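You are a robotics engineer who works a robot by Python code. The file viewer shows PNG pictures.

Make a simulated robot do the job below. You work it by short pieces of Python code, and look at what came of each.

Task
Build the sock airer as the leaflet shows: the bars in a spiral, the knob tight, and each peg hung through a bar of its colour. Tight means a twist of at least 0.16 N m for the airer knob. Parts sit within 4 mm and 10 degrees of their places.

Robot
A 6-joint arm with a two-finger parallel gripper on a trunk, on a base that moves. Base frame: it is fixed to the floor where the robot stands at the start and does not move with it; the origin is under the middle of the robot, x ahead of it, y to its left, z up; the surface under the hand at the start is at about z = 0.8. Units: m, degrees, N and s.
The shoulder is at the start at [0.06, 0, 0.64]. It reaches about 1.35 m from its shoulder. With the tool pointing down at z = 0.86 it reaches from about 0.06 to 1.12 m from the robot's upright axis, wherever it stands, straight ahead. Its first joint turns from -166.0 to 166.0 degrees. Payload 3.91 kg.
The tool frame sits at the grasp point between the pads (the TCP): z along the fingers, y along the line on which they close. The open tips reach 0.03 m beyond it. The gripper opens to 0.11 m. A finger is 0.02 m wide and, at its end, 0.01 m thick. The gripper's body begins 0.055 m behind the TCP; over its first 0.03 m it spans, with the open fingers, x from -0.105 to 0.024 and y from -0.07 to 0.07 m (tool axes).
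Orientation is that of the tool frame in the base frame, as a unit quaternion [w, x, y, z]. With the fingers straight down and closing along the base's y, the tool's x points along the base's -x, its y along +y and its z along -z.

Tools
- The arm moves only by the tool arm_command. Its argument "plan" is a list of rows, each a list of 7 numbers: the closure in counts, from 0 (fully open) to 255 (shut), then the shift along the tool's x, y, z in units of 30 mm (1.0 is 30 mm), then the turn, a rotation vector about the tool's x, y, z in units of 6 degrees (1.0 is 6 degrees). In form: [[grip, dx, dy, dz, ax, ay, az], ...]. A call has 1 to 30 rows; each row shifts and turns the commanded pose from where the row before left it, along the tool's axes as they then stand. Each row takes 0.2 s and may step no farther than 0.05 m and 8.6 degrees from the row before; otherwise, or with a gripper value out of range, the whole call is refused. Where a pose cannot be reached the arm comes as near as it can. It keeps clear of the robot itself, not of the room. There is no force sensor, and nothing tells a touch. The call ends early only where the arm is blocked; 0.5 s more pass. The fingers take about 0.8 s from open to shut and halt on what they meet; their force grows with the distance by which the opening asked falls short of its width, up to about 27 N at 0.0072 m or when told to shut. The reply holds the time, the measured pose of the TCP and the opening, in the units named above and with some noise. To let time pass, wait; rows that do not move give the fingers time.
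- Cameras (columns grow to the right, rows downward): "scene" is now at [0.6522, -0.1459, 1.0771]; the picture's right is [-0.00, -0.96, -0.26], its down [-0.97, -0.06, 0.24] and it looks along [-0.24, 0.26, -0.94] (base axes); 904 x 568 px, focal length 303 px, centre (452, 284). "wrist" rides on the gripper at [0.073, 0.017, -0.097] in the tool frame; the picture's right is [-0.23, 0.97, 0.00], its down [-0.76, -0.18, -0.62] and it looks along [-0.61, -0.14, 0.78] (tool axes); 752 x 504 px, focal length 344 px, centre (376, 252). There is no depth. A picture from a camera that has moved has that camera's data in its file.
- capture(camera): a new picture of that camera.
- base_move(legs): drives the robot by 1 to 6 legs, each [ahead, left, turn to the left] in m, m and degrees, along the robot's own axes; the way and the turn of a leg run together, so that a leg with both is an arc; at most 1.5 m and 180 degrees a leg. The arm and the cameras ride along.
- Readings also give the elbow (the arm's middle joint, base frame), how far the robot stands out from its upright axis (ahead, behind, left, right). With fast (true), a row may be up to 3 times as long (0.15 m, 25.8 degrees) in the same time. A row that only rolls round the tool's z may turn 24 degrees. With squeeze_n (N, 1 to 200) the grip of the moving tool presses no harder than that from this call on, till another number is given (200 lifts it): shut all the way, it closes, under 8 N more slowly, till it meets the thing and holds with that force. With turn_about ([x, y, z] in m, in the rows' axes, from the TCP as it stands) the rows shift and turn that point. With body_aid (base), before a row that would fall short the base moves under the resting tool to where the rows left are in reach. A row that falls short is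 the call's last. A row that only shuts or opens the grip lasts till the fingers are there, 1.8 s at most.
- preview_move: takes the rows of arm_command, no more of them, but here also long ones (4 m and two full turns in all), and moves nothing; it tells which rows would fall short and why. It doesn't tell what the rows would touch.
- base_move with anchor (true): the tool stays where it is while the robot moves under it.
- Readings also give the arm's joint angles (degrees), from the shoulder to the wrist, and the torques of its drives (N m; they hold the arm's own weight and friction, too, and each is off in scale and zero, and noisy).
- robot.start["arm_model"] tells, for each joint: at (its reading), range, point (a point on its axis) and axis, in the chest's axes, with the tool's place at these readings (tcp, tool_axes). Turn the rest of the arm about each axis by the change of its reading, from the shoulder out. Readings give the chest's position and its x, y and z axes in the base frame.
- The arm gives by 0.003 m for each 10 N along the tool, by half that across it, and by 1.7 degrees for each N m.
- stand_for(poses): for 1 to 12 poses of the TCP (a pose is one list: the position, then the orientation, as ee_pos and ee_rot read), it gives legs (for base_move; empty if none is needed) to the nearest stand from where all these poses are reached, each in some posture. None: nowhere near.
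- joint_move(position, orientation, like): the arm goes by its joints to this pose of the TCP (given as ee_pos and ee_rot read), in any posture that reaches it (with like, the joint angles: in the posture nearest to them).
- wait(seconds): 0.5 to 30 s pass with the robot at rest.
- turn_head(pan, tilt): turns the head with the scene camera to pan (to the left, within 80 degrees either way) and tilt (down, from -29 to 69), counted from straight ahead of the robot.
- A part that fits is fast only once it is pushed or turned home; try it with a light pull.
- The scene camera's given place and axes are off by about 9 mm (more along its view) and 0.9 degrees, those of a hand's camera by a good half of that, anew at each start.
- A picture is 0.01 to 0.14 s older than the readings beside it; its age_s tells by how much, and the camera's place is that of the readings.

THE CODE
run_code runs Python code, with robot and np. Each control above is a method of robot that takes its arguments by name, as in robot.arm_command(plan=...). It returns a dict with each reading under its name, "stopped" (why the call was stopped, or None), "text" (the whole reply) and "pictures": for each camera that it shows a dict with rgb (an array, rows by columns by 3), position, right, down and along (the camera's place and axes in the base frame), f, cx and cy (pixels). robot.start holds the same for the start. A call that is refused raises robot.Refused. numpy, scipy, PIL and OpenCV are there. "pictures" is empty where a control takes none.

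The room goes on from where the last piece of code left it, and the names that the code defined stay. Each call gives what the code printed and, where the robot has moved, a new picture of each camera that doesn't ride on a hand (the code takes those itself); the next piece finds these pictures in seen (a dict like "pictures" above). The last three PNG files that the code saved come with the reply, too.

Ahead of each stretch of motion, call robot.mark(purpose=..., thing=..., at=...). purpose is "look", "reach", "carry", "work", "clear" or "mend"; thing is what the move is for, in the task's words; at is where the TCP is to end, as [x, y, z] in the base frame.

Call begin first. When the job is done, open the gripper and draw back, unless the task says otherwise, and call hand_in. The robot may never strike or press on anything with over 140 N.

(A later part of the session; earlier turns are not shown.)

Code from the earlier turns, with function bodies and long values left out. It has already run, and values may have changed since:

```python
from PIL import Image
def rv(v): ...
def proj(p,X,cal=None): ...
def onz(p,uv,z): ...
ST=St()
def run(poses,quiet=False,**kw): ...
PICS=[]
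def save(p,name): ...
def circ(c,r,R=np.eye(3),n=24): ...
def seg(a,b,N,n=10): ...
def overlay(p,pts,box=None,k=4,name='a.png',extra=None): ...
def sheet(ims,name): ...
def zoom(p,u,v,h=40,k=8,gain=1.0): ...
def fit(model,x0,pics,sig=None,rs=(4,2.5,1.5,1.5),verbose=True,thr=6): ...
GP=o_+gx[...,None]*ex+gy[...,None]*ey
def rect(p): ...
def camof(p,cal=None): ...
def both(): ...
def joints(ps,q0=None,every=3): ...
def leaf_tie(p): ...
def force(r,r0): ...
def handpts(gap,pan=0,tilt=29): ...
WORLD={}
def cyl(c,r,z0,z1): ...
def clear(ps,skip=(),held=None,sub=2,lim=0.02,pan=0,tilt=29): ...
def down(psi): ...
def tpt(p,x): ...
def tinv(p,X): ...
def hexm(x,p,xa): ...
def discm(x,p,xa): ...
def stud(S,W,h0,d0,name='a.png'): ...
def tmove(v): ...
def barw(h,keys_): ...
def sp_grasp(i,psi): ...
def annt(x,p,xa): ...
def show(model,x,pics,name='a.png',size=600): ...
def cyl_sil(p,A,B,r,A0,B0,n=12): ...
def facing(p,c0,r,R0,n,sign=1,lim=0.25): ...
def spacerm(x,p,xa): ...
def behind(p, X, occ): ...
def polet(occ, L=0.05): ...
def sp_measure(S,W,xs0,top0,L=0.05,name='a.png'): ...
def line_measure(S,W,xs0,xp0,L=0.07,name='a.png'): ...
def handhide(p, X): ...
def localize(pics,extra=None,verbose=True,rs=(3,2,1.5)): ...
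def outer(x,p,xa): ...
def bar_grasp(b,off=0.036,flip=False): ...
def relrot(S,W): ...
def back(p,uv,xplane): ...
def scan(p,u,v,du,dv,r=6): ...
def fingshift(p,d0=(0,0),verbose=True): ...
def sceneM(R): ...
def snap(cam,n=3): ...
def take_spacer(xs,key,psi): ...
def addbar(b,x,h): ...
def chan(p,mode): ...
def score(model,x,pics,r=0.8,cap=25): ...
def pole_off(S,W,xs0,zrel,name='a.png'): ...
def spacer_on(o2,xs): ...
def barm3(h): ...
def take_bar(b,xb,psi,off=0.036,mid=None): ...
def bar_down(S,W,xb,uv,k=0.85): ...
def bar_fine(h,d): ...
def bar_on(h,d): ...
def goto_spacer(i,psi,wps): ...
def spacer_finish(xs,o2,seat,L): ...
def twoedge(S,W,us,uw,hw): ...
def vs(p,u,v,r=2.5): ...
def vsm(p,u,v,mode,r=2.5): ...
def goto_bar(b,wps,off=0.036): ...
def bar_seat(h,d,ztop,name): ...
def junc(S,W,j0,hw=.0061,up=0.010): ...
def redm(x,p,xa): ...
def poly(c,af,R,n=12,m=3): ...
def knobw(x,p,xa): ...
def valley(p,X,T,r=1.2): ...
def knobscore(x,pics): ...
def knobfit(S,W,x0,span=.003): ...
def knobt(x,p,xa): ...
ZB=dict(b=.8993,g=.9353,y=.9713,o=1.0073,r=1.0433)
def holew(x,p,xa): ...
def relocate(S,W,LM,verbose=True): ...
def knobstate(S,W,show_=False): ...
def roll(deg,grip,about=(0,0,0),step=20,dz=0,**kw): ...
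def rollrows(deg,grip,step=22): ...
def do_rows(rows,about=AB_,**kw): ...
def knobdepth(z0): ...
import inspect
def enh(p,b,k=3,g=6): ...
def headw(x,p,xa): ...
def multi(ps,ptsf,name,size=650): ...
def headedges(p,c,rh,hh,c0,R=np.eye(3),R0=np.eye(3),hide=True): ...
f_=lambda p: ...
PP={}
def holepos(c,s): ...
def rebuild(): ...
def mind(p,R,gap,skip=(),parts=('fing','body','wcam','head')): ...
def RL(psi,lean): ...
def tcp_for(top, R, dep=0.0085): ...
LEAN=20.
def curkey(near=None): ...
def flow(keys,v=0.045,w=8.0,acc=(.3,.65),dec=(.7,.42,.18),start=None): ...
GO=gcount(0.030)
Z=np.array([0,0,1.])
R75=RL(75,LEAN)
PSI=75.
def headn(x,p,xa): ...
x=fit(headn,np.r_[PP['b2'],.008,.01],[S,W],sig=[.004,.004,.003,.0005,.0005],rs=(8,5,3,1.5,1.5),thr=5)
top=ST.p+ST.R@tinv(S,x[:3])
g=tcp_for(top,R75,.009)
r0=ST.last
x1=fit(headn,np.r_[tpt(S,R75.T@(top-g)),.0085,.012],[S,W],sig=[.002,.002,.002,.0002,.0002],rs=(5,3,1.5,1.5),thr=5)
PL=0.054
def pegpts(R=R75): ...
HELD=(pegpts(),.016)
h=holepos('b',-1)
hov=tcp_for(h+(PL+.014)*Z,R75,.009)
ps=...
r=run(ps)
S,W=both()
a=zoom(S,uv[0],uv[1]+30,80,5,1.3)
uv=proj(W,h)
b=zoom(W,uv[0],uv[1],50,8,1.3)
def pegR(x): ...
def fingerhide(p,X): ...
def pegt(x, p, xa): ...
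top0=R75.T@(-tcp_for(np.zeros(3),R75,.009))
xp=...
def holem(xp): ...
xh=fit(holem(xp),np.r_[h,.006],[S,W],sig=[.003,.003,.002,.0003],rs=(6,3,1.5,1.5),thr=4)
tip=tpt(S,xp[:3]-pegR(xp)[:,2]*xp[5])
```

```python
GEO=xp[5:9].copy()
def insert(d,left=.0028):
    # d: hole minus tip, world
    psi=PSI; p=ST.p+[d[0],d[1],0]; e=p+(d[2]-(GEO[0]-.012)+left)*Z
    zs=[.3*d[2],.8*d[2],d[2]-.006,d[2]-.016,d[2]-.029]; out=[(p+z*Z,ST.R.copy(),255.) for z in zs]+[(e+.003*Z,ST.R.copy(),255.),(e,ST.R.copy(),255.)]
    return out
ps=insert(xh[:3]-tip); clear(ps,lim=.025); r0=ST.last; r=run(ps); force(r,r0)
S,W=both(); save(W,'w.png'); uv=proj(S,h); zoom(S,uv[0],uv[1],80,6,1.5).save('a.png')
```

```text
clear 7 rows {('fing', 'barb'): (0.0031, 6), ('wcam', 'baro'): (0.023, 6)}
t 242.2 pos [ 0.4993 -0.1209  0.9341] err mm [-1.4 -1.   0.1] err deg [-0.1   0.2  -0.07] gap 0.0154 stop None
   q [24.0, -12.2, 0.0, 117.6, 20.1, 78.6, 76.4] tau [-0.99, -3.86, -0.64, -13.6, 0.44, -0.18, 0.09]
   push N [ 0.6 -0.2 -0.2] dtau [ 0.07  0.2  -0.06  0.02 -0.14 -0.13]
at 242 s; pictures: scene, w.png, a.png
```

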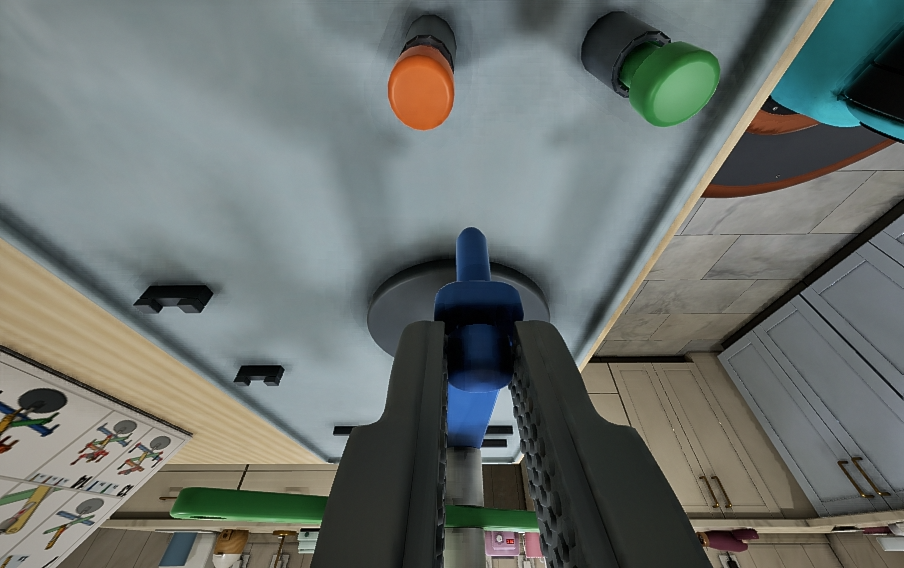

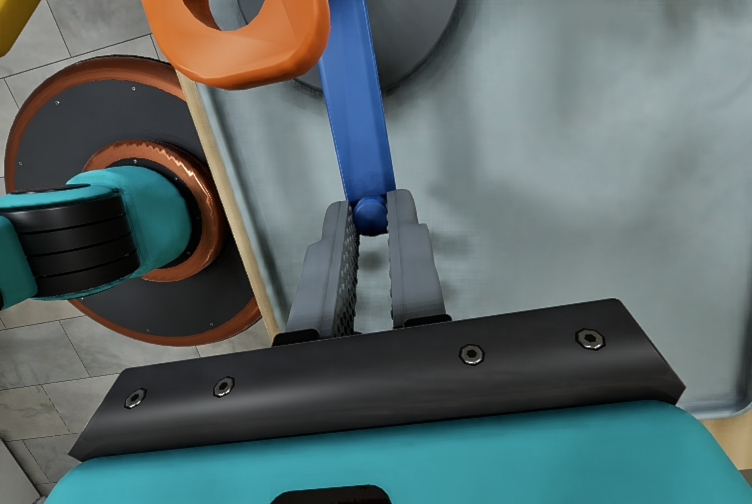

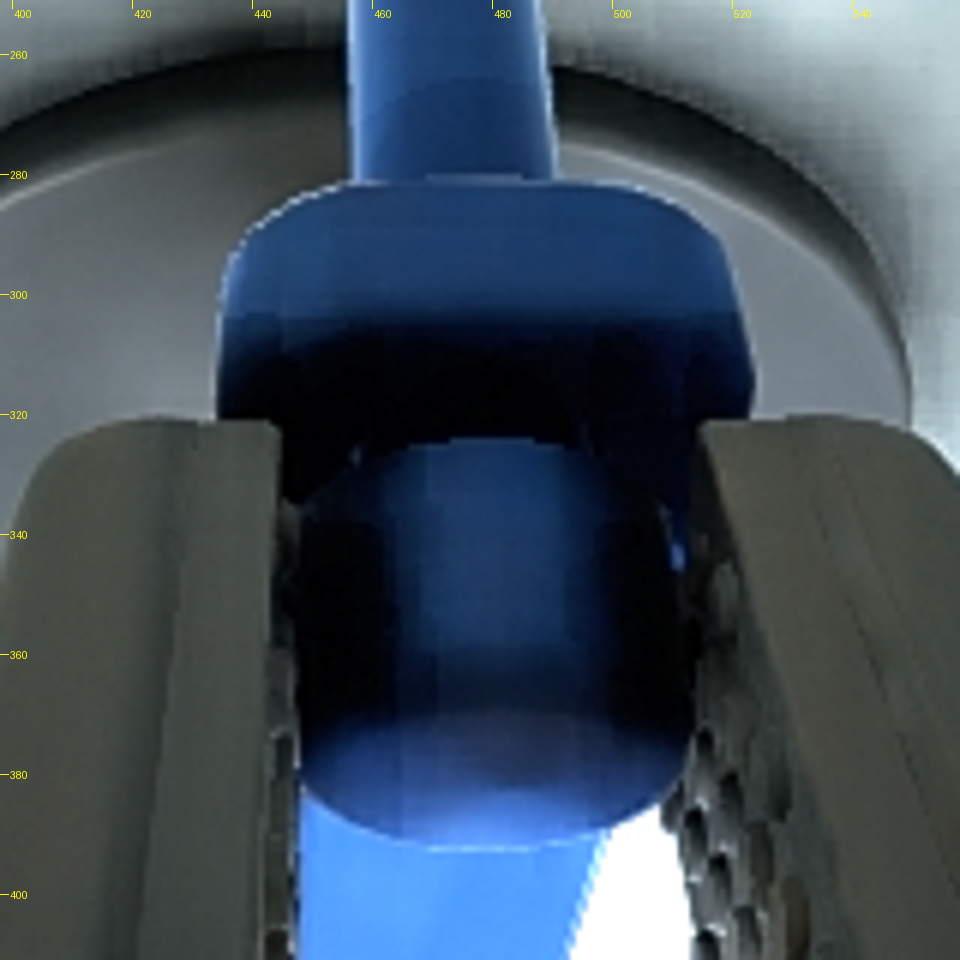

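```python
OFF=np.array([-.0011,-.0006,0.])   # usual difference between the measured and the tracked pose here
for k in ('g1','y2','g3','r4n','y5'): PP[k]=PP[k]+[-.0006,-.0004,0]
NAME=dict(b='blue',g='green',y='yellow',o='orange',r='red')
def hang(c,s): WORLD['H%s%d'%(c,s)]=cyl(holepos(c,s),.0085,ZB[c]-.044,ZB[c]+.012)
def plan_pick(k,psi,via=(),up=.03,over=.045):
    R=RL(psi,LEAN); g=tcp_for(PP[k],R,.009)-OFF; g0=ST.g; ST.g=GO
    ps=flow([(ST.p+.6*up*Z,PSI,LEAN,GO),(ST.p+up*Z*1.4,PSI,LEAN,GO)]+[(np.array(v[0],float),v[1],LEAN,GO) for v in via]+[(g+(over+.03)*Z,psi,LEAN,GO),(g+.03*Z,psi,LEAN,GO),(g,psi,LEAN,GO)],v=.04,acc=(.25,.6),dec=(.65,.4,.22,.1))
    clear(ps,skip=('P'+k,'S'+k),lim=.018); joints(ps); ST.g=g0
    return ps+[(g,R,255.)],g
def do_pick(k,psi,ps,g,prevname):
    global PSI
    robot.mark(purpose='clear',thing=prevname+' peg',at=ST.p.round(4).tolist()); run([(ST.p.copy(),ST.R.copy(),GO)],quiet=True)
    robot.mark(purpose='reach',thing=NAME[k[0]]+' peg',at=g.round(4).tolist()); r=run(ps); PSI=float(psi); WORLD.pop('P'+k)
    assert not r['stopped'] and .0135<r['finger_gap']<.0175
    return r
def plan_carry(k,c,s,psi,via=(),rise=None,start=None):
    R=RL(psi,LEAN); hov=tcp_for(holepos(c,s)+(GEO[0]+.012)*Z,R,.009)-OFF*.7
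    k0=curkey(PSI) if start is None else start; p0=k0[:3]
    top=rise if rise is not None else hov[2]+.015
    ps=flow([(p0+.05*Z,k0[3],LEAN,255),(np.r_[p0[:2],top],k0[3],LEAN,255)]+[(np.array(v[0],float),v[1],LEAN,255) for v in via]+[(hov+.03*Z,psi,LEAN,255),(hov,psi,LEAN,255)],v=.04,acc=(.25,.6),dec=(.65,.35,.15),start=k0)
    sv=(ST.p,ST.R,ST.g); ST.p,ST.R,ST.g=p0,RL(k0[3],LEAN),255.
    clear(ps,held=HELD,skip=('S'+k,'P'+k,('held','tray')),lim=.018); ST.p,ST.R,ST.g=sv
    return ps,hov
def measure(c,s):
    S,W=both(); h=holepos(c,s)
    xp=fit(pegt,np.r_[top0,0,0,GEO],[S,W],sig=[.001,.0005,.001,1.5,1.5,.0001,.0001,.0001,.0001],rs=(5,3,2,1.5,1.5),thr=3)
    xh=fit(holem(xp),np.r_[h,.006],[S,W],sig=[.002,.002,.001,.0001],rs=(7,4,2.5,1.5,1.5),thr=4)
    tip=tpt(S,xp[:3]-pegR(xp)[:,2]*xp[5]); d=xh[:3]-tip
    print('hole-model mm',((xh[:3]-h)*1000).round(1),'d mm',(d*1000).round(2),'axis deg',np.degrees(S['tool'][:3,:3]@pegR(xp)[:,2])[:2].round(1))
    ims=[]
    for p in (S,W):
        pts=[e[0] for e in pegt(xp,p,xp)]+[e[0] for e in holem(xp)(xh,p,xh)]
        uv=np.concatenate([proj(p,X) for X in pts]); lo=uv.min(0)-22; hi=uv.max(0)+22; b=(int(lo[0]),int(lo[1]),int(hi[0]),int(hi[1]))
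        ims.append(overlay(p,pts,box=b,k=900/max(b[2]-b[0],b[3]-b[1]),name=None))
    sheet(ims,'a.png'); save(W,'w.png'); return d,S,W
hang('b',-1)
ps,g=plan_pick('g1',85,up=.03,over=.05); print(np.array([p[0] for p in ps]).round(3).tolist())
pc,hov=plan_carry('g1','g',-1,115,via=[((0.56,-0.14,1.04),105)],start=np.r_[g,85,LEAN,255]); print(np.array([p[0] for p in pc]).round(3).tolist()); joints(ps+pc);
```

```text
clear 9 rows {('fing', 'barb'): (0.0073, 0), ('fing', 'Hb-1'): (0.005, 0), ('fing', 'Py2'): (0.0158, 8)}
min [ 24. -15.   0. 115.  18.  78.  59.] max [ 30. -12.   0. 125.  20.  86.  77.] end [ 30. -13.   0. 125.  18.  78.  59.] maxstep [3. 1. 0. 3. 1. 3. 7.]
[[0.501, -0.12, 0.942], [0.501, -0.12, 0.962], [0.476, -0.132, 0.969], [0.45, -0.146, 0.955], [0.442, -0.15, 0.925], [0.442, -0.15, 0.903], [0.442, -0.15, 0.89], [0.442, -0.15, 0.883], [0.442, -0.15, 0.879], [0.442, -0.15, 0.879]]
clear 12 rows {('fing', 'Py2'): (0.017, 0), ('held', 'barg'): (0.0138, 11)}
[[0.442, -0.15, 0.889], [0.442, -0.15, 0.913], [0.442, -0.15, 0.952], [0.442, -0.15, 0.992], [0.459, -0.148, 1.026], [0.496, -0.145, 1.038], [0.535, -0.139, 1.04], [0.571, -0.124, 1.043], [0.6, -0.098, 1.047], [0.617, -0.081, 1.04], [0.621, -0.077, 1.028], [0.622, -0.076, 1.022]]
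min [ 13. -15.   0.  94.  16.  78.  51.] max [ 30.   1.   0. 125.  20.  98.  77.] end [13.  1.  0. 95. 16. 96. 51.] maxstep [4. 4. 0. 5. 1. 4. 7.]
at 242 s; pictures: none, as the robot has not moved
```

```python
do_pick('g1',85,ps,g,'blue')
Sp,Wp=both()
robot.mark(purpose='carry',thing='green peg',at=(hov-.053*Z).round(4).tolist()); r=run(pc); PSI=115.
d,S,W=measure('g',-1); save(Sp,'b.png')
```

```text
t 245.7 pos [ 0.44   -0.1494  0.8797] err mm [-1.9  0.3  0.5] err deg [-0.04 -0.37  0.08] gap 0.0158 stop None
   q [30.5, -13.8, 0.0, 124.8, 18.6, 78.3, 59.1] tau [0.2, -3.66, -0.51, -12.95, 0.45, -0.01, 0.16]
t 248.7 pos [ 0.621  -0.0758  1.0234] err mm [-0.6  0.5  1.1] err deg [-0.06 -0.01 -0.12] gap 0.0158 stop None
   q [13.2, 0.8, 0.0, 95.5, 15.6, 96.0, 51.8] tau [-0.14, -14.65, 1.11, -13.18, 0.42, 0.01, 0.28]
  x [0.00201, 0.00028, 0.02077, 0.2787, 0.0459, 0.05577, 0.00537, 0.0047, 0.00348] 
  sd [7e-05, 7e-05, 6e-05, 0.10831, 0.12028, 0.00014, 3e-05, 0.00024, 9e-05] 
  n,mad [(61, 0.2), (15, 0.1)]
  x [0.61659, -0.06675, 0.93656, 0.00601] 
  sd [5e-05, 7e-05, 0.00012, 3e-05] 
  n,mad [(29, 0.11), (13, 0.23)]
hole-model mm [0.1 0.7 1.3] d mm [ -0.62   0.93 -12.24] axis deg [0.3 0.1]
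at 249 s; pictures: scene, a.png, w.png, b.png
```

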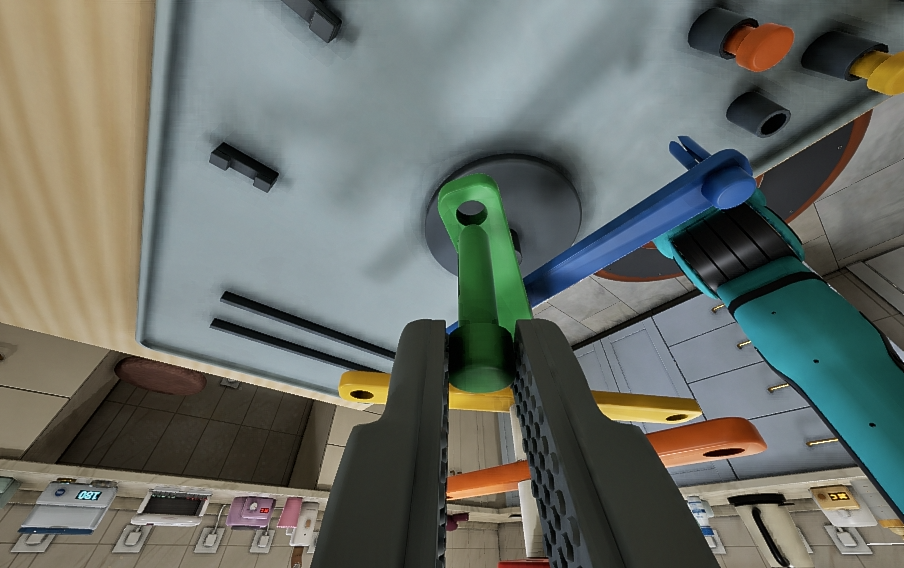

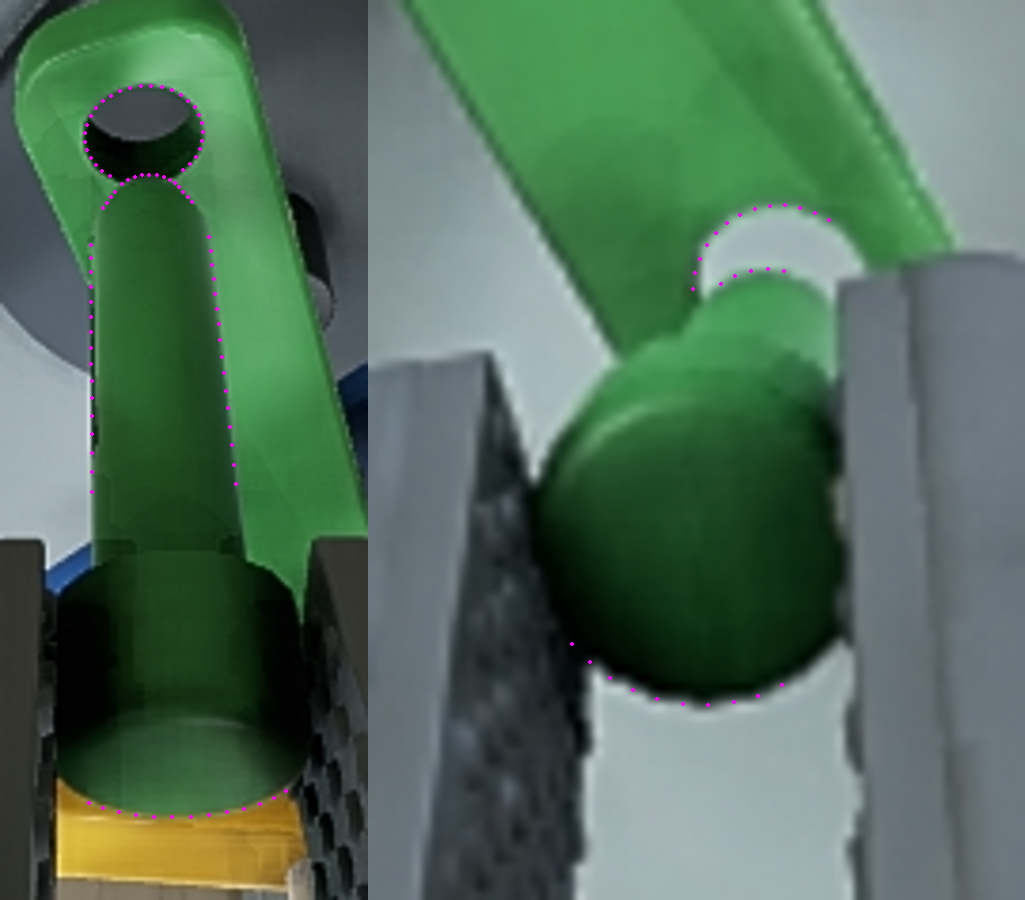

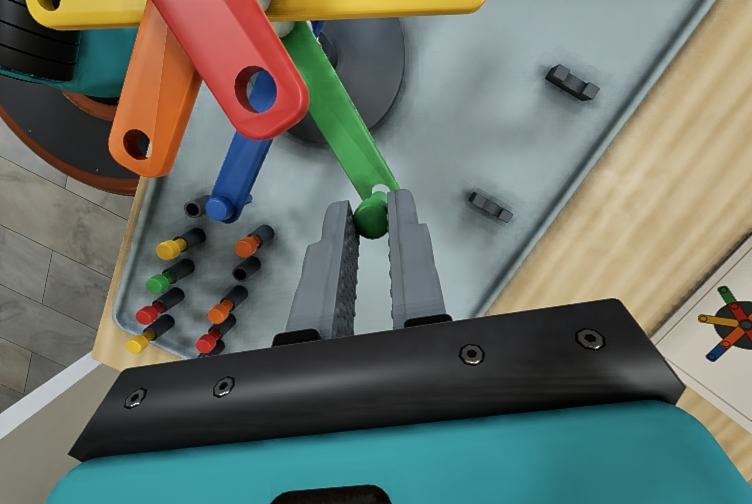

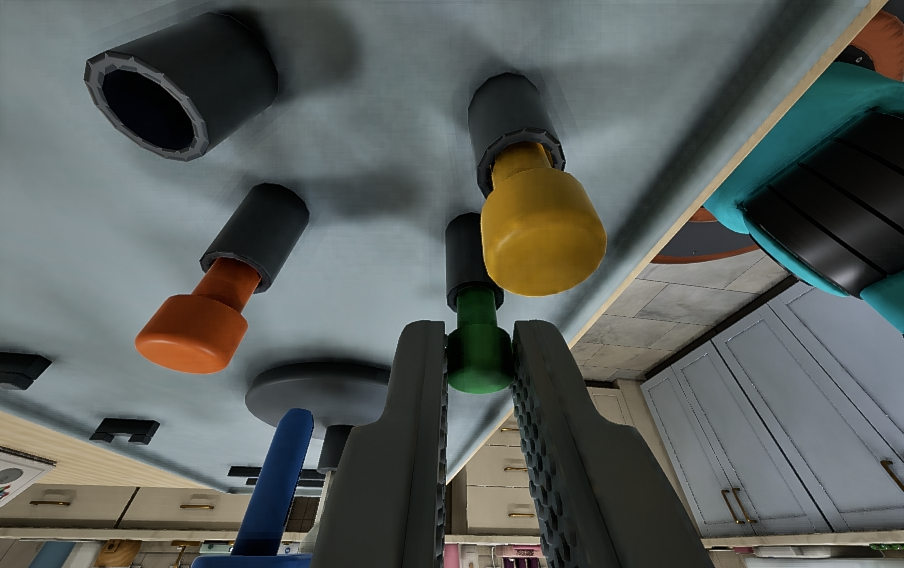

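```python
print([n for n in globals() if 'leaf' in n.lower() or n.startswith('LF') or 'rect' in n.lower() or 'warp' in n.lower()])
import glob,os
print(sorted(glob.glob('*.png'),key=os.path.getmtime))
# leaflet place from the current wrist picture
print(onz(W,np.array([740.,320.]),.80))
```

```text
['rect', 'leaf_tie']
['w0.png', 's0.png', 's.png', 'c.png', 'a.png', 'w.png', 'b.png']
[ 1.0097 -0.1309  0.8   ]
at 249 s; pictures: none, as the robot has not moved
```

```python
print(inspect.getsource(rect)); print(type(leaf_tie))
L0=onz(PICS[181],np.array([380.,500.]),.80); print(L0)
cand=[]
for p in PICS:
    uv=proj(p,L0); C,Rc=camof(p,None); dd=(L0-C)@Rc[:,2]; H,W_=p['rgb'].shape[:2]
    if dd>0 and 40<uv[0]<W_-40 and 40<uv[1]<H-40: cand.append((p['id'],p['cam'],round(float(p['f']/dd/1000),2),round(float(np.degrees(np.arccos((C-L0)[2]/np.linalg.norm(C-L0))))),uv.round(0).tolist()))
cand.sort(key=lambda c:-c[2]*np.sqrt(np.cos(np.radians(c[3]))))
for c in cand[:14]: print(c)
```

```text
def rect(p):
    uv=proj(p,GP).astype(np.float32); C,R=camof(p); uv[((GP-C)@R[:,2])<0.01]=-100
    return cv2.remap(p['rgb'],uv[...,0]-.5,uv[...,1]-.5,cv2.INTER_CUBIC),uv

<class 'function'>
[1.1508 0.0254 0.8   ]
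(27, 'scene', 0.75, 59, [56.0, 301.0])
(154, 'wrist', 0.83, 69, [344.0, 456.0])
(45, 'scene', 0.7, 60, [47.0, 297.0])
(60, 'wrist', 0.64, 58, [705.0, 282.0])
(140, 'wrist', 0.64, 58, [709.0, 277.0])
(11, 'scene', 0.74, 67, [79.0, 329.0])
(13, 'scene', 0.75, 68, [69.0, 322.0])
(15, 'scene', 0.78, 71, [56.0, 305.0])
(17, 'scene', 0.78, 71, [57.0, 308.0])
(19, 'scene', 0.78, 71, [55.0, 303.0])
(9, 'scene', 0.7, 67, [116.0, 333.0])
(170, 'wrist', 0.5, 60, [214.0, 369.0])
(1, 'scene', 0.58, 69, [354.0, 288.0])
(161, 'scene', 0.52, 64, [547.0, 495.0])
at 249 s; pictures: none, as the robot has not moved
```

```python
print(GP.shape,GP[0,0],GP[-1,-1])
Gs=GP[::40,::40].reshape(-1,3); cand=[]
for p in PICS:
    uv=proj(p,Gs); C,Rc=camof(p,None); dd=(Gs-C)@Rc[:,2]; H,W_=p['rgb'].shape[:2]
    ok=(dd>0.02)&(uv[:,0]>0)&(uv[:,0]<W_)&(uv[:,1]>0)&(uv[:,1]<H)&~handhide(p,Gs)
    if ok.sum()<20: continue
    a=proj(p,Gs+[.001,0,0])-uv; b=proj(p,Gs+[0,.001,0])-uv; ar=np.abs(a[:,0]*b[:,1]-a[:,1]*b[:,0])
    cand.append((round(float(np.sqrt(ar[ok]).sum()/len(Gs)),2),round(float(ok.mean()),2),p['id'],p['cam']))
cand.sort(reverse=True); print(cand[:10])
for c,n in zip(cand[:3],'abc'):
    Image.fromarray(rect(PICS[c[2]])[0]).save(n+'.png')
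```

```text
(640, 880, 3) [1.187  0.174  1.0774] [ 0.9176 -0.208   0.8004]
[(0.4, 0.83, 3, 'scene'), (0.4, 0.77, 5, 'scene'), (0.39, 0.77, 7, 'scene'), (0.38, 0.99, 1, 'scene'), (0.29, 0.69, 9, 'scene'), (0.27, 0.34, 27, 'scene'), (0.26, 0.61, 11, 'scene'), (0.24, 0.59, 13, 'scene'), (0.24, 0.33, 45, 'scene'), (0.22, 0.57, 17, 'scene')]
at 249 s; pictures: a.png, b.png, c.png
```

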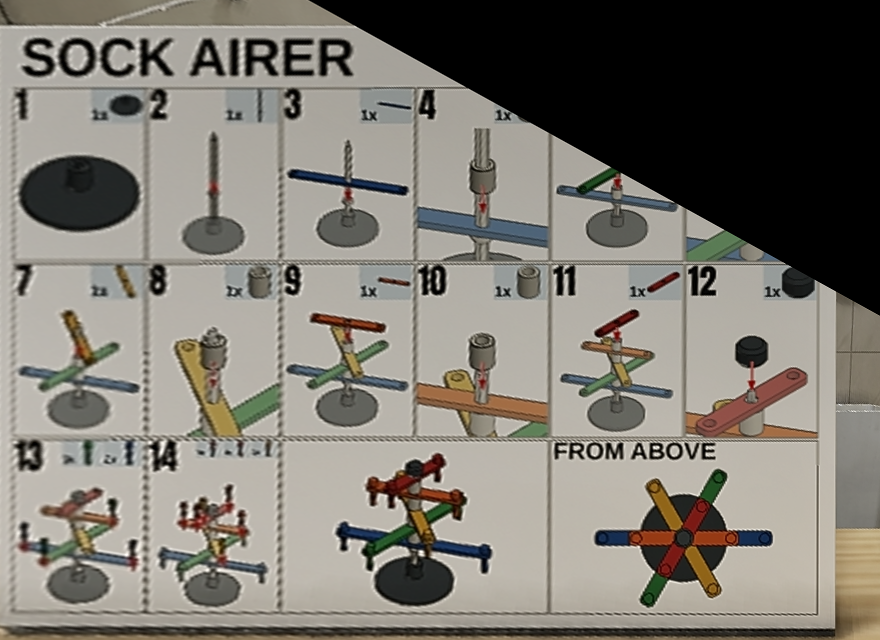

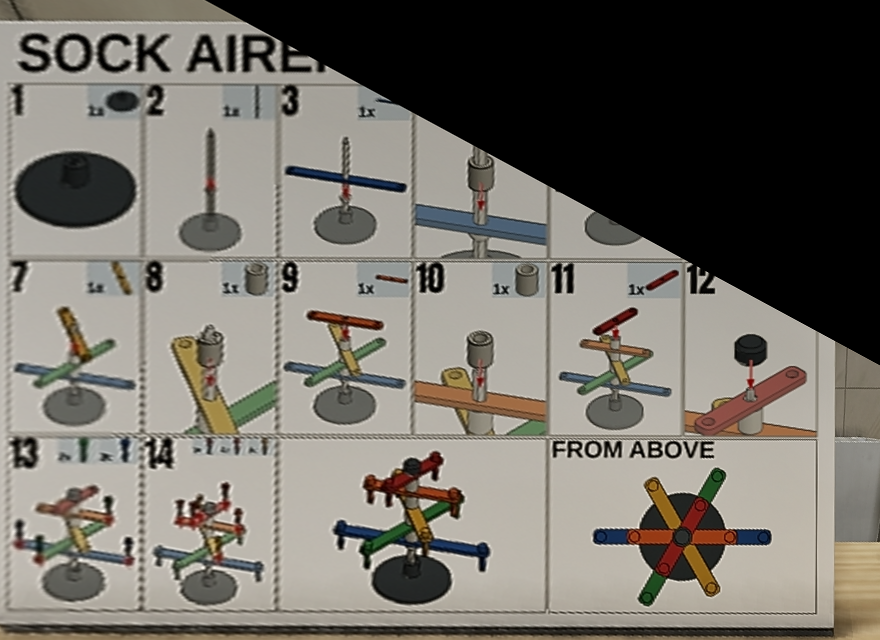

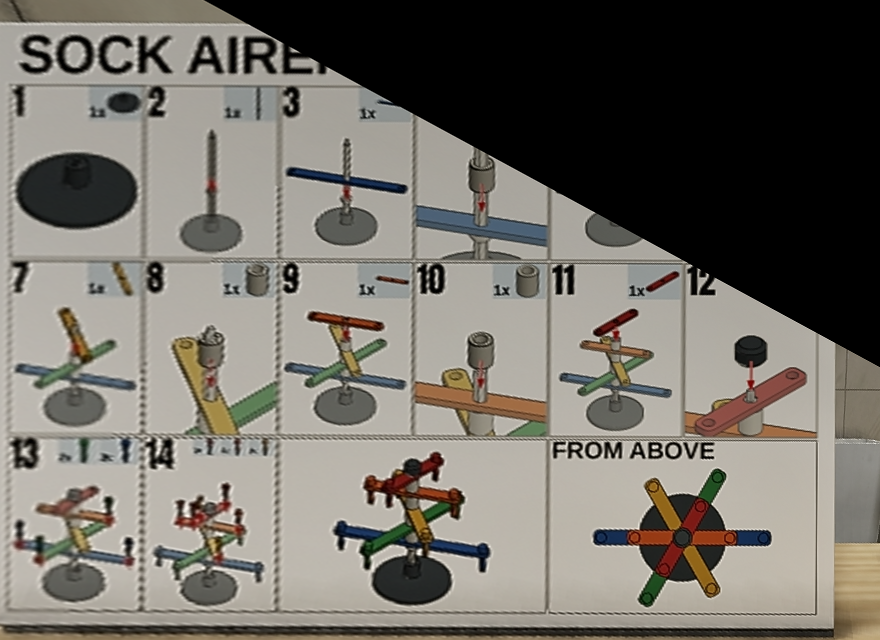

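```python
ps=insert(d,.0034); clear(ps,lim=.02); r0=ST.last; r=run(ps); force(r,r0); hang('g',-1)
for k in ('b5','g3','y5','o3','r4','r4n','y2','o1'):
    row=[]
    for a in range(30,331,15):
        R=RL(a,LEAN)
        dd=min((mind(tcp_for(PP[k]+[0,0,e],R,.009),R,.03 if e<.03 else .016,skip=('P'+k,'S'+k)) for e in (0,.02,.04,.07,.1,.14,.18)),key=lambda b:b[0])
        row.append('%d:%d%s'%(a,dd[0]*1000,dd[1][0]))
    print(' ',k,' '.join(row))
```

```text
clear 7 rows {('fing', 'barg'): (0.0027, 6)}
t 250.5 pos [ 0.6199 -0.0744  0.9701] err mm [-1.1  1.   0.4] err deg [-0.02  0.1  -0.2 ] gap 0.0158 stop None
   q [13.2, 1.0, 0.0, 100.8, 15.5, 90.8, 50.4] tau [-0.01, -14.21, -0.19, -12.99, 0.41, 0.19, 0.12]
   push N [-0.7  0.1 -0.3] dtau [ 0.13  0.44  0.19 -0.01  0.18 -0.16]
  b5 30:11f 45:17f 60:22f 75:25f 90:22f 105:17f 120:11f 135:6f 150:5f 165:6f 180:5f 195:3f 210:6f 225:11f 240:15f 255:20f 270:15f 285:11f 300:6f 315:3f 330:5f
  g3 30:4f 45:9f 60:13f 75:18f 90:13f 105:9f 120:5f 135:1f 150:3f 165:4f 180:3f 195:3f 210:-5h 225:-3h 240:-3h 255:-7h 270:15f 285:11f 300:6f 315:3f 330:3f
  y5 30:12f 45:18f 60:22f 75:25f 90:21f 105:18f 120:11f 135:6f 150:5f 165:7f 180:5f 195:3f 210:6f 225:11f 240:15f 255:20f 270:15f 285:11f 300:6f 315:3f 330:5f
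  o3 30:5f 45:10f 60:14f 75:19f 90:14f 105:10f 120:5f 135:2f 150:4f 165:5f 180:3f 195:5f 210:10f 225:8h 240:-5h 255:-7h 270:-6h 285:-8h 300:10f 315:4f 330:4f
  r4 30:5f 45:10f 60:14f 75:19f 90:14f 105:10f 120:5f 135:2f 150:4f 165:5f 180:3f 195:3f 210:6f 225:11f 240:8h 255:13h 270:12h 285:11f 300:6f 315:3f 330:4f
  r4n 30:4f 45:9f 60:13f 75:18f 90:13f 105:9f 120:5f 135:1f 150:3f 165:4f 180:3f 195:3f 210:6f 225:11f 240:15f 255:12h 270:15f 285:11f 300:6f 315:3f 330:3f
  y2 30:4f 45:9f 60:13f 75:18f 90:13f 105:9f 120:5f 135:1f 150:3f 165:4f 180:3f 195:-6h 210:-6h 225:-6h 240:-8h 255:-7h 270:-3h 285:-1h 300:10f 315:4f 330:3f
  o1 30:7f 45:14f 60:19f 75:22h 90:21w 105:18w 120:14f 135:10f 150:7f 165:0f 180:0f 195:-3h 210:-6h 225:-6h 240:-8h 255:-8h 270:-7h 285:-3h 300:-3h 315:-4f 330:-3f
at 250 s; pictures: scene
```

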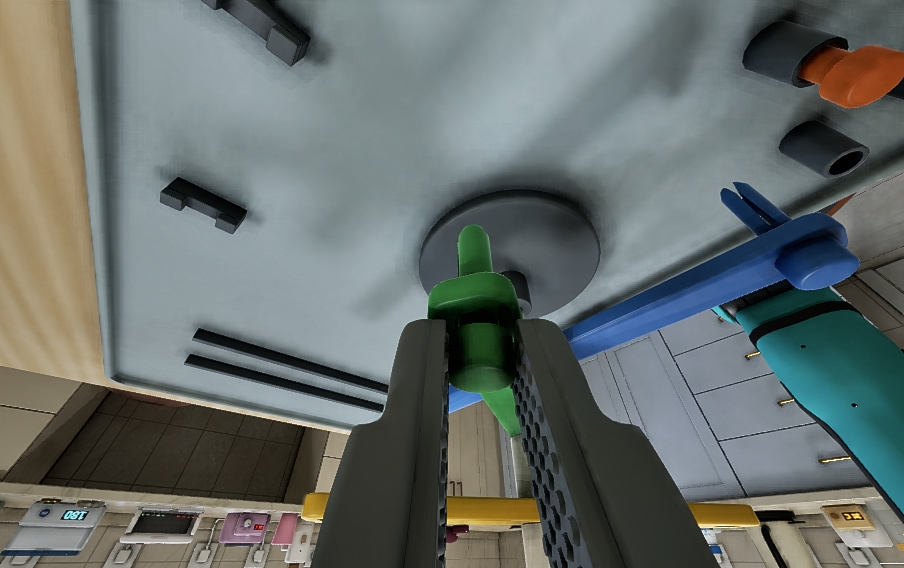

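```python
ps,g=plan_pick('b5',245,via=[((0.61,-0.16,1.02),140),((0.52,-0.29,1.0),215)],up=.03,over=.045); print(np.array([p[0] for p in ps]).round(3).tolist())
pc,hov=plan_carry('b5','b',1,245,via=[((0.515,-0.12,1.19),245),((0.582,0.15,1.20),245)],rise=1.03,start=np.r_[g,245,LEAN,255]); print(np.array([p[0] for p in pc]).round(3).tolist()); joints(ps+pc);
sv=(ST.p,ST.R,ST.g); clear(ps[3:],skip=('Pb5','Sb5'),lim=.04) if False else None
for i,(p,R,gg) in enumerate(ps): b=mind(p,R,.03,skip=('Pb5','Sb5')); print(i,int(b[0]*1000),b[1],b[2],end=' | ')
print()
for i,(p,R,gg) in enumerate(pc): b=mind(p,R,.016,skip=('Pb5','Sb5')); X=HELD[0]@R.T+p; print(i,int(b[0]*1000),b[1],b[2],int(1000*min(f(X).min() for k,f in WORLD.items() if k not in('Pb5','Sb5'))),end=' | ')
```

```text
clear 23 rows {('fing', 'barg'): (0.0076, 0), ('fing', 'Hg-1'): (0.0058, 0), ('fing', 'Pr4'): (0.0158, 22)}
min [ 13.  -8.   0.  93. -22.  68. -88.] max [ 29.   4.   0. 119.  16. 103.  51.] end [ 29.  -7.   0. 119. -22.  68. -86.] maxstep [2. 2. 0. 4. 3. 5. 9.]
[[0.621, -0.075, 0.979], [0.621, -0.076, 1.002], [0.618, -0.102, 1.014], [0.614, -0.127, 1.017], [0.608, -0.148, 1.017], [0.6, -0.165, 1.016], [0.592, -0.181, 1.015], [0.584, -0.196, 1.014], [0.575, -0.21, 1.012], [0.566, -0.224, 1.01], [0.556, -0.237, 1.008], [0.547, -0.25, 1.005], [0.537, -0.262, 1.002], [0.527, -0.273, 0.998], [0.516, -0.283, 0.993], [0.505, -0.291, 0.986], [0.492, -0.296, 0.976], [0.479, -0.3, 0.961], [0.468, -0.302, 0.932], [0.468, -0.302, 0.907], [0.468, -0.302, 0.892], [0.468, -0.302, 0.883], [0.468, -0.302, 0.879], [0.468, -0.302, 0.879]]
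clear 24 rows {('fing', 'Pr4'): (0.017, 0), ('held', 'barb'): (0.0138, 23)}
[[0.468, -0.302, 0.889], [0.468, -0.302, 0.913], [0.468, -0.302, 0.952], [0.468, -0.301, 0.991], [0.472, -0.286, 1.027], [0.478, -0.263, 1.059], [0.485, -0.236, 1.087], [0.492, -0.208, 1.113], [0.5, -0.177, 1.136], [0.509, -0.144, 1.156], [0.518, -0.109, 1.171], [0.527, -0.072, 1.183], [0.536, -0.035, 1.19], [0.546, 0.003, 1.194], [0.555, 0.042, 1.195], [0.565, 0.079, 1.19], [0.574, 0.115, 1.177], [0.58, 0.141, 1.148], [0.583, 0.149, 1.11], [0.583, 0.149, 1.071], [0.583, 0.149, 1.032], [0.583, 0.149, 1.006], [0.584, 0.149, 0.992], [0.584, 0.149, 0.986]]
min [-21. -10.   0.  81. -22.  68. -90.] max [ 29.   4.   0. 119.  16. 113.  51.] end [-21.  -0.   0. 101. -14.  94. -43.] maxstep [4. 2. 0. 4. 3. 5. 9.]
0 6 fing Hg-1 | 1 24 fing Hg-1 | 2 39 fing Hg-1 | 3 48 fing Hg-1 | 4 59 fing Hg-1 | 5 73 fing Hg-1 | 6 88 fing barg | 7 101 fing barg | 8 110 fing baro | 9 116 fing Hb-1 | 10 122 fing Hb-1 | 11 121 head barg | 12 115 fing Po3 | 13 108 fing Po3 | 14 102 fing Pr4 | 15 93 fing Pr4 | 16 79 head baro | 17 68 head baro | 18 45 fing Pr4 | 19 26 fing Pr4 | 20 20 fing Pr4 | 21 17 fing Pr4 | 22 15 fing Pr4 | 23 15 fing Pr4 | 
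0 19 fing Pr4 9 | 1 29 fing Pr4 26 | 2 63 fing Pr4 31 | 3 84 head baro 62 | 4 96 head baro 93 | 5 104 head baro 124 | 6 107 head baro 152 | 7 109 head knob 147 | 8 106 head knob 124 | 9 102 head knob 108 | 10 106 head knob 99 | 11 108 fing knob 86 | 12 95 fing knob 61 | 13 94 fing knob 53 | 14 96 fing knob 53 | 15 102 fing knob 61 | 16 108 fing knob 81 | 17 110 fing knob 73 | 18 84 fing baro 48 | 19 50 fing baro 37 | 20 31 fing baro 34 | 21 35 fing baro 33 | 22 39 fing baro 19 | 23 41 fing baro 13 |
at 250 s; pictures: none, as the robot has not moved
```

```python
do_pick('b5',245,ps,g,'green')
Sp,Wp=both()
robot.mark(purpose='carry',thing='blue peg',at=(hov-.053*Z).round(4).tolist()); r=run(pc); PSI=245.
d,S,W=measure('b',1); save(Sp,'b.png')
```

```text
t 256.5 pos [ 0.4674 -0.3011  0.88  ] err mm [-0.4  1.   0.8] err deg [-0.04 -0.09 -0.02] gap 0.0156 stop None
   q [28.7, -7.4, 0.0, 119.1, -21.5, 68.2, -85.6] tau [-0.02, -7.65, 0.36, -13.26, -0.45, 0.03, 0.2]
t 262.3 pos [0.5812 0.1502 0.9867] err mm [-2.3  1.2  0.4] err deg [-0.13 -0.13  0.15] gap 0.0156 stop None
   q [-21.3, -0.5, 0.0, 100.7, -13.8, 94.2, -43.0] tau [-0.45, -13.43, -0.01, -13.05, -0.48, 0.06, 0.24]
  x [0.00356, 0.00049, 0.02127, 0.09873, 0.02302, 0.05577, 0.00525, 0.00368, 0.00349] 
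  sd [6e-05, 9e-05, 5e-05, 0.14025, 0.13305, 0.00013, 3e-05, 0.0001, 0.0001] 
  n,mad [(57, 0.21), (13, 0.11)]
  x [0.57598, 0.13923, 0.90006, 0.00611] 
  sd [4e-05, 8e-05, 0.00013, 3e-05] 
  n,mad [(29, 0.06), (15, 0.27)]
hole-model mm [-2.4 -0.1  0.8] d mm [ -0.56  -1.32 -12.11] axis deg [-0.2  0.2]
at 262 s; pictures: scene, a.png, w.png, b.png
```

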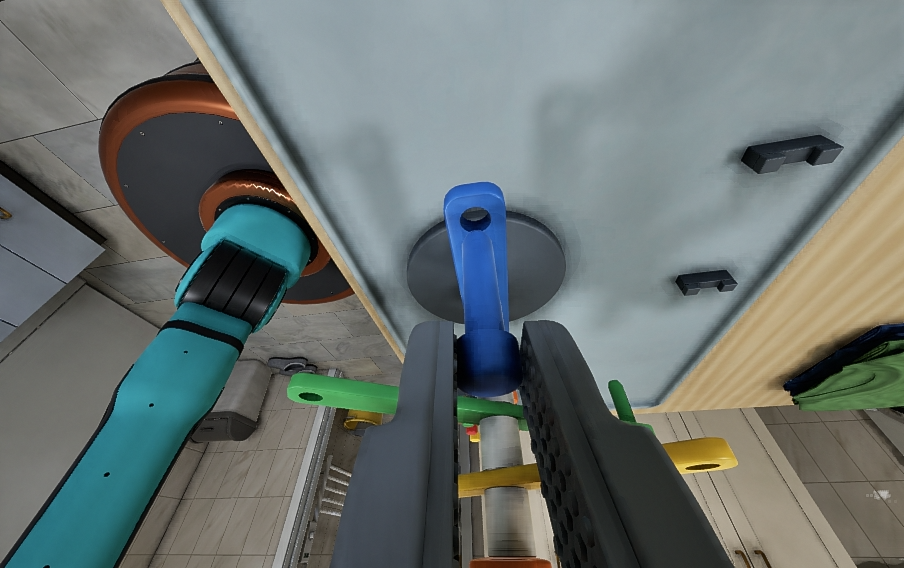

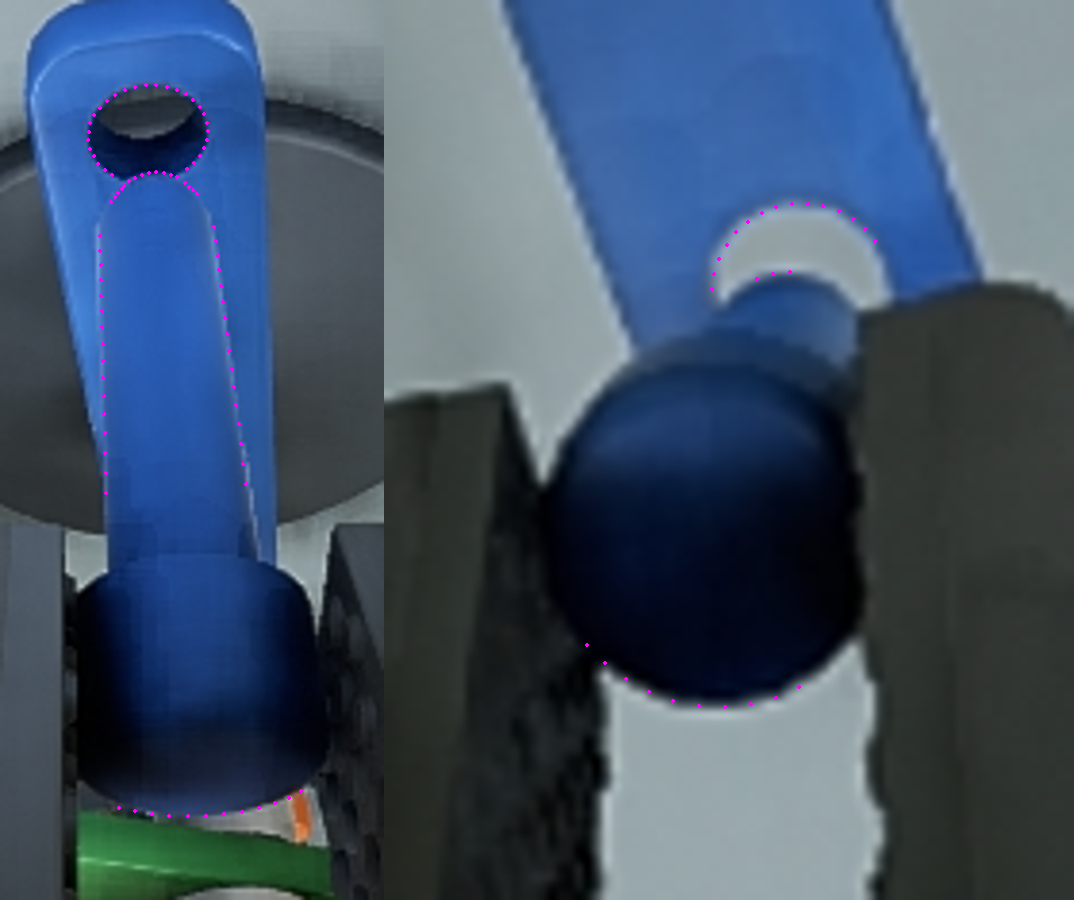

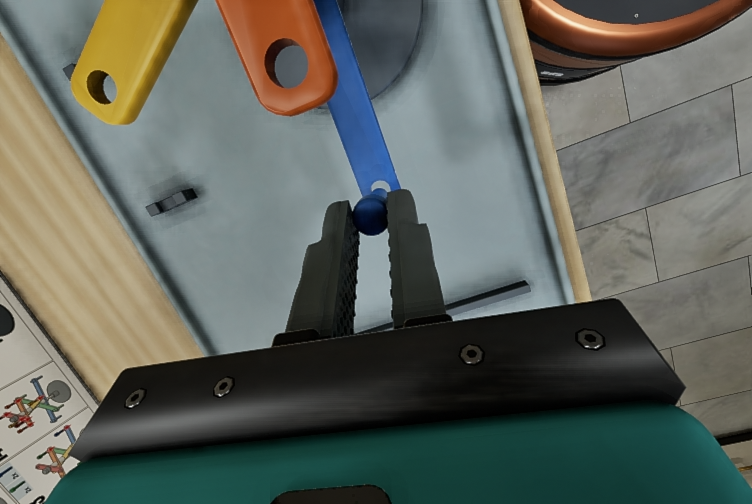

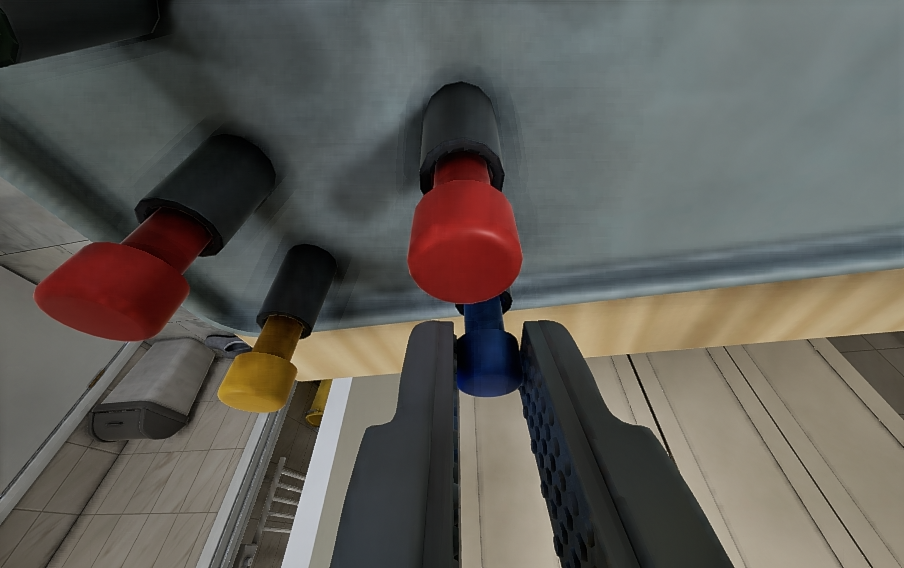

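```python
ps=insert(d,.0031); clear(ps,lim=.02); r0=ST.last; r=run(ps); force(r,r0); hang('b',1)
def report(ps,gap,k,held=False):
    for i,(p,R,gg) in enumerate(ps):
        b=mind(p,R,gap,skip=('P'+k,'S'+k),parts=('body','wcam','head')); f=mind(p,R,gap,skip=('P'+k,'S'+k),parts=('fing',)); s=''
        if held: X=HELD[0]@R.T+p; s=' h%d'%(1000*min(f_(X).min() for n,f_ in WORLD.items() if n not in('P'+k,'S'+k,'tray')))
        print('%d (%.2f %.2f %.3f) %s-%s %d f%d%s'%(i,*p,b[1],b[2],b[0]*1000,f[0]*1000,s),end=' | ')
    print()
ps,g=plan_pick('g3',283,via=[((0.583,0.16,1.15),247),((0.46,-0.03,1.16),265),((0.417,-0.21,1.10),283)],up=.03,over=.045); report(ps,.03,'g3')
pc,hov=plan_carry('g3','g',1,285,via=[((0.37,-0.08,1.06),285),((0.39,0.09,1.06),285)],rise=1.0,start=np.r_[g,283,LEAN,255]); report(pc,.016,'g3',True); joints(ps+pc);
```

```text
clear 7 rows {('fing', 'barb'): (0.0026, 6)}
t 264.2 pos [0.5817 0.1489 0.9339] err mm [-1.3  1.2  0.4] err deg [-0.13 -0.13  0.15] gap 0.0156 stop None
   q [-21.1, 0.2, 0.0, 105.6, -13.9, 88.8, -41.8] tau [0.21, -12.72, -0.01, -12.58, -0.36, 0.28, 0.14]
   push N [-0.9 -0.5 -0.9] dtau [ 0.66  0.71  0.47  0.12  0.22 -0.1 ]
clear 24 rows {('fing', 'barb'): (0.0076, 0), ('fing', 'Hb1'): (0.006, 0), ('fing', 'Py2'): (0.0119, 23), ('fing', 'Pr4n'): (0.0173, 22)}
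min [ -22.  -22.    0.   88.  -20.   60. -123.] max [ 22.   0.   0. 130. -14. 108. -42.] end [  22.  -20.    0.  130.  -19.   60. -117.] maxstep [6. 3. 0. 4. 1. 5. 8.]
0 (0.58 0.15 0.943) wcam-baro 33 f6 | 1 (0.58 0.15 0.967) body-baro 49 f25 | 2 (0.58 0.15 1.006) body-baro 75 f36 | 3 (0.58 0.15 1.045) wcam-knob 106 f37 | 4 (0.58 0.15 1.085) wcam-knob 138 f63 | 5 (0.57 0.14 1.120) body-knob 157 f88 | 6 (0.55 0.12 1.143) body-knob 157 f81 | 7 (0.53 0.08 1.153) body-knob 151 f66 | 8 (0.51 0.05 1.156) head-barr 135 f57 | 9 (0.49 0.02 1.155) head-knob 114 f55 | 10 (0.48 -0.02 1.153) head-knob 94 f64 | 11 (0.46 -0.05 1.147) head-knob 83 f86 | 12 (0.45 -0.09 1.139) head-knob 79 f107 | 13 (0.44 -0.13 1.128) head-knob 85 f113 | 14 (0.43 -0.16 1.111) head-knob 100 f126 | 15 (0.42 -0.19 1.086) head-baro 97 f137 | 16 (0.42 -0.21 1.051) head-baro 82 f140 | 17 (0.42 -0.21 1.012) head-baro 67 f120 | 18 (0.42 -0.21 0.972) head-bary 59 f81 | 19 (0.42 -0.21 0.933) head-bary 30 f44 | 20 (0.42 -0.21 0.908) head-bary 22 f23 | 21 (0.42 -0.21 0.892) head-bary 26 f17 | 22 (0.42 -0.21 0.883) head-bary 31 f14 | 23 (0.42 -0.21 0.879) head-bary 34 f11 | 24 (0.42 -0.21 0.879) head-bary 34 f11 | 
clear 16 rows {('fing', 'Py2'): (0.0146, 0), ('fing', 'Pr4n'): (0.0173, 0), ('held', 'barg'): (0.0138, 15)}
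0 (0.42 -0.21 0.889) head-bary 28 f16 h23 | 1 (0.42 -0.21 0.912) head-bary 22 f27 h26 | 2 (0.42 -0.21 0.951) head-bary 43 f61 h31 | 3 (0.42 -0.20 0.988) head-baro 63 f96 h57 | 4 (0.41 -0.17 1.014) head-bary 67 f113 h80 | 5 (0.39 -0.14 1.032) head-bary 67 f105 h102 | 6 (0.38 -0.10 1.045) head-bary 80 f97 h102 | 7 (0.38 -0.07 1.054) head-barr 85 f79 h76 | 8 (0.38 -0.03 1.059) head-barr 84 f70 h58 | 9 (0.38 0.01 1.060) body-barr 83 f67 h47 | 10 (0.39 0.05 1.060) body-barr 84 f69 h52 | 11 (0.40 0.08 1.058) body-barr 86 f55 h65 | 12 (0.44 0.10 1.054) body-barr 80 f37 h45 | 13 (0.46 0.11 1.041) body-barr 69 f29 h32 | 14 (0.46 0.11 1.028) body-barr 58 f31 h19 | 15 (0.46 0.11 1.022) body-barr 54 f33 h13 | 
min [ -25.  -29.    0.   88.  -20.   60. -123.] max [ 22.   0.   0. 130. -14. 108. -42.] end [-24. -17.   0. 112. -20.  88. -79.] maxstep [7. 4. 0. 4. 1. 5. 8.]
at 264 s; pictures: scene
```

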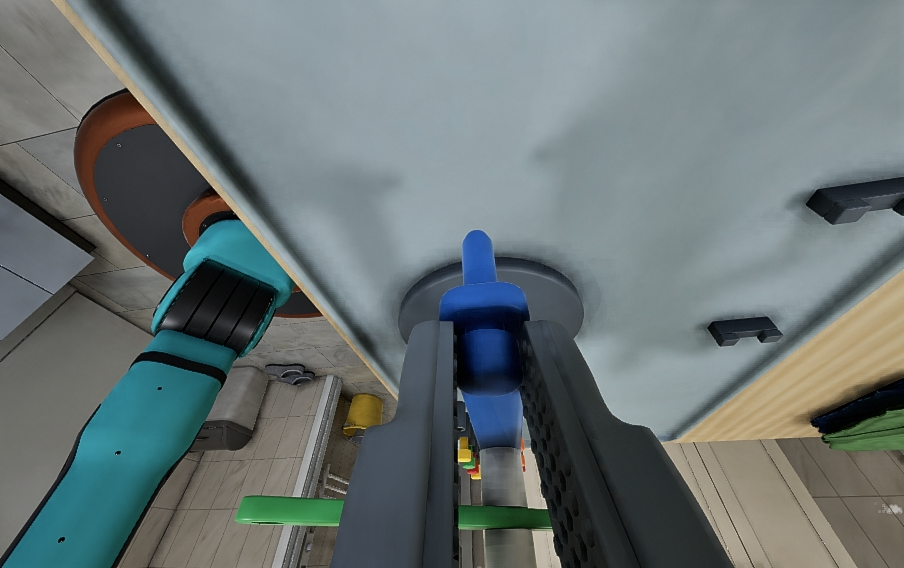

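```python
print(r['stands out'], r0['stands out'], r['robot x, y, heading'])
H=handpts(.016)
for n,X in H.items(): Y=X@ST.R.T+ST.p; print(n,Y.max(0).round(3),Y.min(0).round(3))
print(robot.start['text'][:1500])
```

```text
[0.67, 0.305, 0.305, 0.305] [0.67, 0.305, 0.305, 0.305] [0.0012, 0.0036, -0.1]
fing [0.619 0.185 0.989] [0.554 0.122 0.902]
body [0.686 0.292 1.195] [0.527 0.12  0.977]
wcam [0.61  0.179 1.094] [0.516 0.086 1.024]
head [0.695 0.311 1.06 ] [0.557 0.169 0.936]
time_s: 0.0
ee_pos: [0.5658, -0.1736, 1.0493]
ee_rot: [0.0, 0.0, 1.0, 0.0]
finger_gap: 0.1102
joint angles: [18.9, -5.9, 0.0, 98.5, 0.0, 87.3, -18.9]
joint torques: [-0.74, -9.21, -0.18, -13.68, 0.19, -0.15, 0.04]
elbow: [0.0468, 0.0074, 1.2352]
robot x, y, heading: [0.0012, 0.0036, -0.1]
stands out: [0.687, 0.305, 0.305, 0.305]
chest position: [0.0619, 0.0009, 0.6391]
chest axes: [[1.0, 0.0, -0.0024], [0.0, 1.0, 0.0005], [0.0024, -0.0005, 1.0]]
head pan, tilt: [15.3, 14.1]
at 264 s; pictures: none, as the robot has not moved
```

```python
do_pick('g3',283,ps,g,'blue')
Sp,Wp=both()
robot.mark(purpose='carry',thing='green peg',at=(hov-.053*Z).round(4).tolist()); r=run(pc); PSI=285.
d,S,W=measure('g',1); save(Wp,'b.png')
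```

```text
t 270.4 pos [ 0.4189 -0.2075  0.8801] err mm [-0.9 -0.8  0.9] err deg [-0.01  0.03  0.27] gap 0.0154 stop None
   q [22.1, -20.3, 0.0, 129.7, -18.9, 60.1, -117.3] tau [-0.08, 1.47, -0.23, -13.88, -0.37, -0.28, 0.1]
t 274.1 pos [0.4608 0.1067 1.0231] err mm [-1.1 -0.6  0.8] err deg [-0.14  0.07  0.01] gap 0.0154 stop None
   q [-24.6, -17.1, 0.0, 112.3, -19.8, 88.5, -79.2] tau [-0.5, -0.63, -0.32, -13.2, -0.29, -0.06, 0.12]
  x [0.00294, 0.00019, 0.02167, -0.66279, -0.2661, 0.05576, 0.00543, 0.00439, 0.00351] 
  sd [7e-05, 9e-05, 5e-05, 0.13658, 0.15121, 0.00015, 3e-05, 0.00026, 9e-05] 
  n,mad [(60, 0.22), (12, 0.15)]
  x [0.46255, 0.09596, 0.93562, 0.00607] 
  sd [5e-05, 7e-05, 0.00013, 3e-05] 
  n,mad [(31, 0.08), (13, 0.17)]
hole-model mm [-1.2 -1.   0.3] d mm [  0.08  -0.76 -12.39] axis deg [0.8 0.1]
at 274 s; pictures: scene, a.png, w.png, b.png
```

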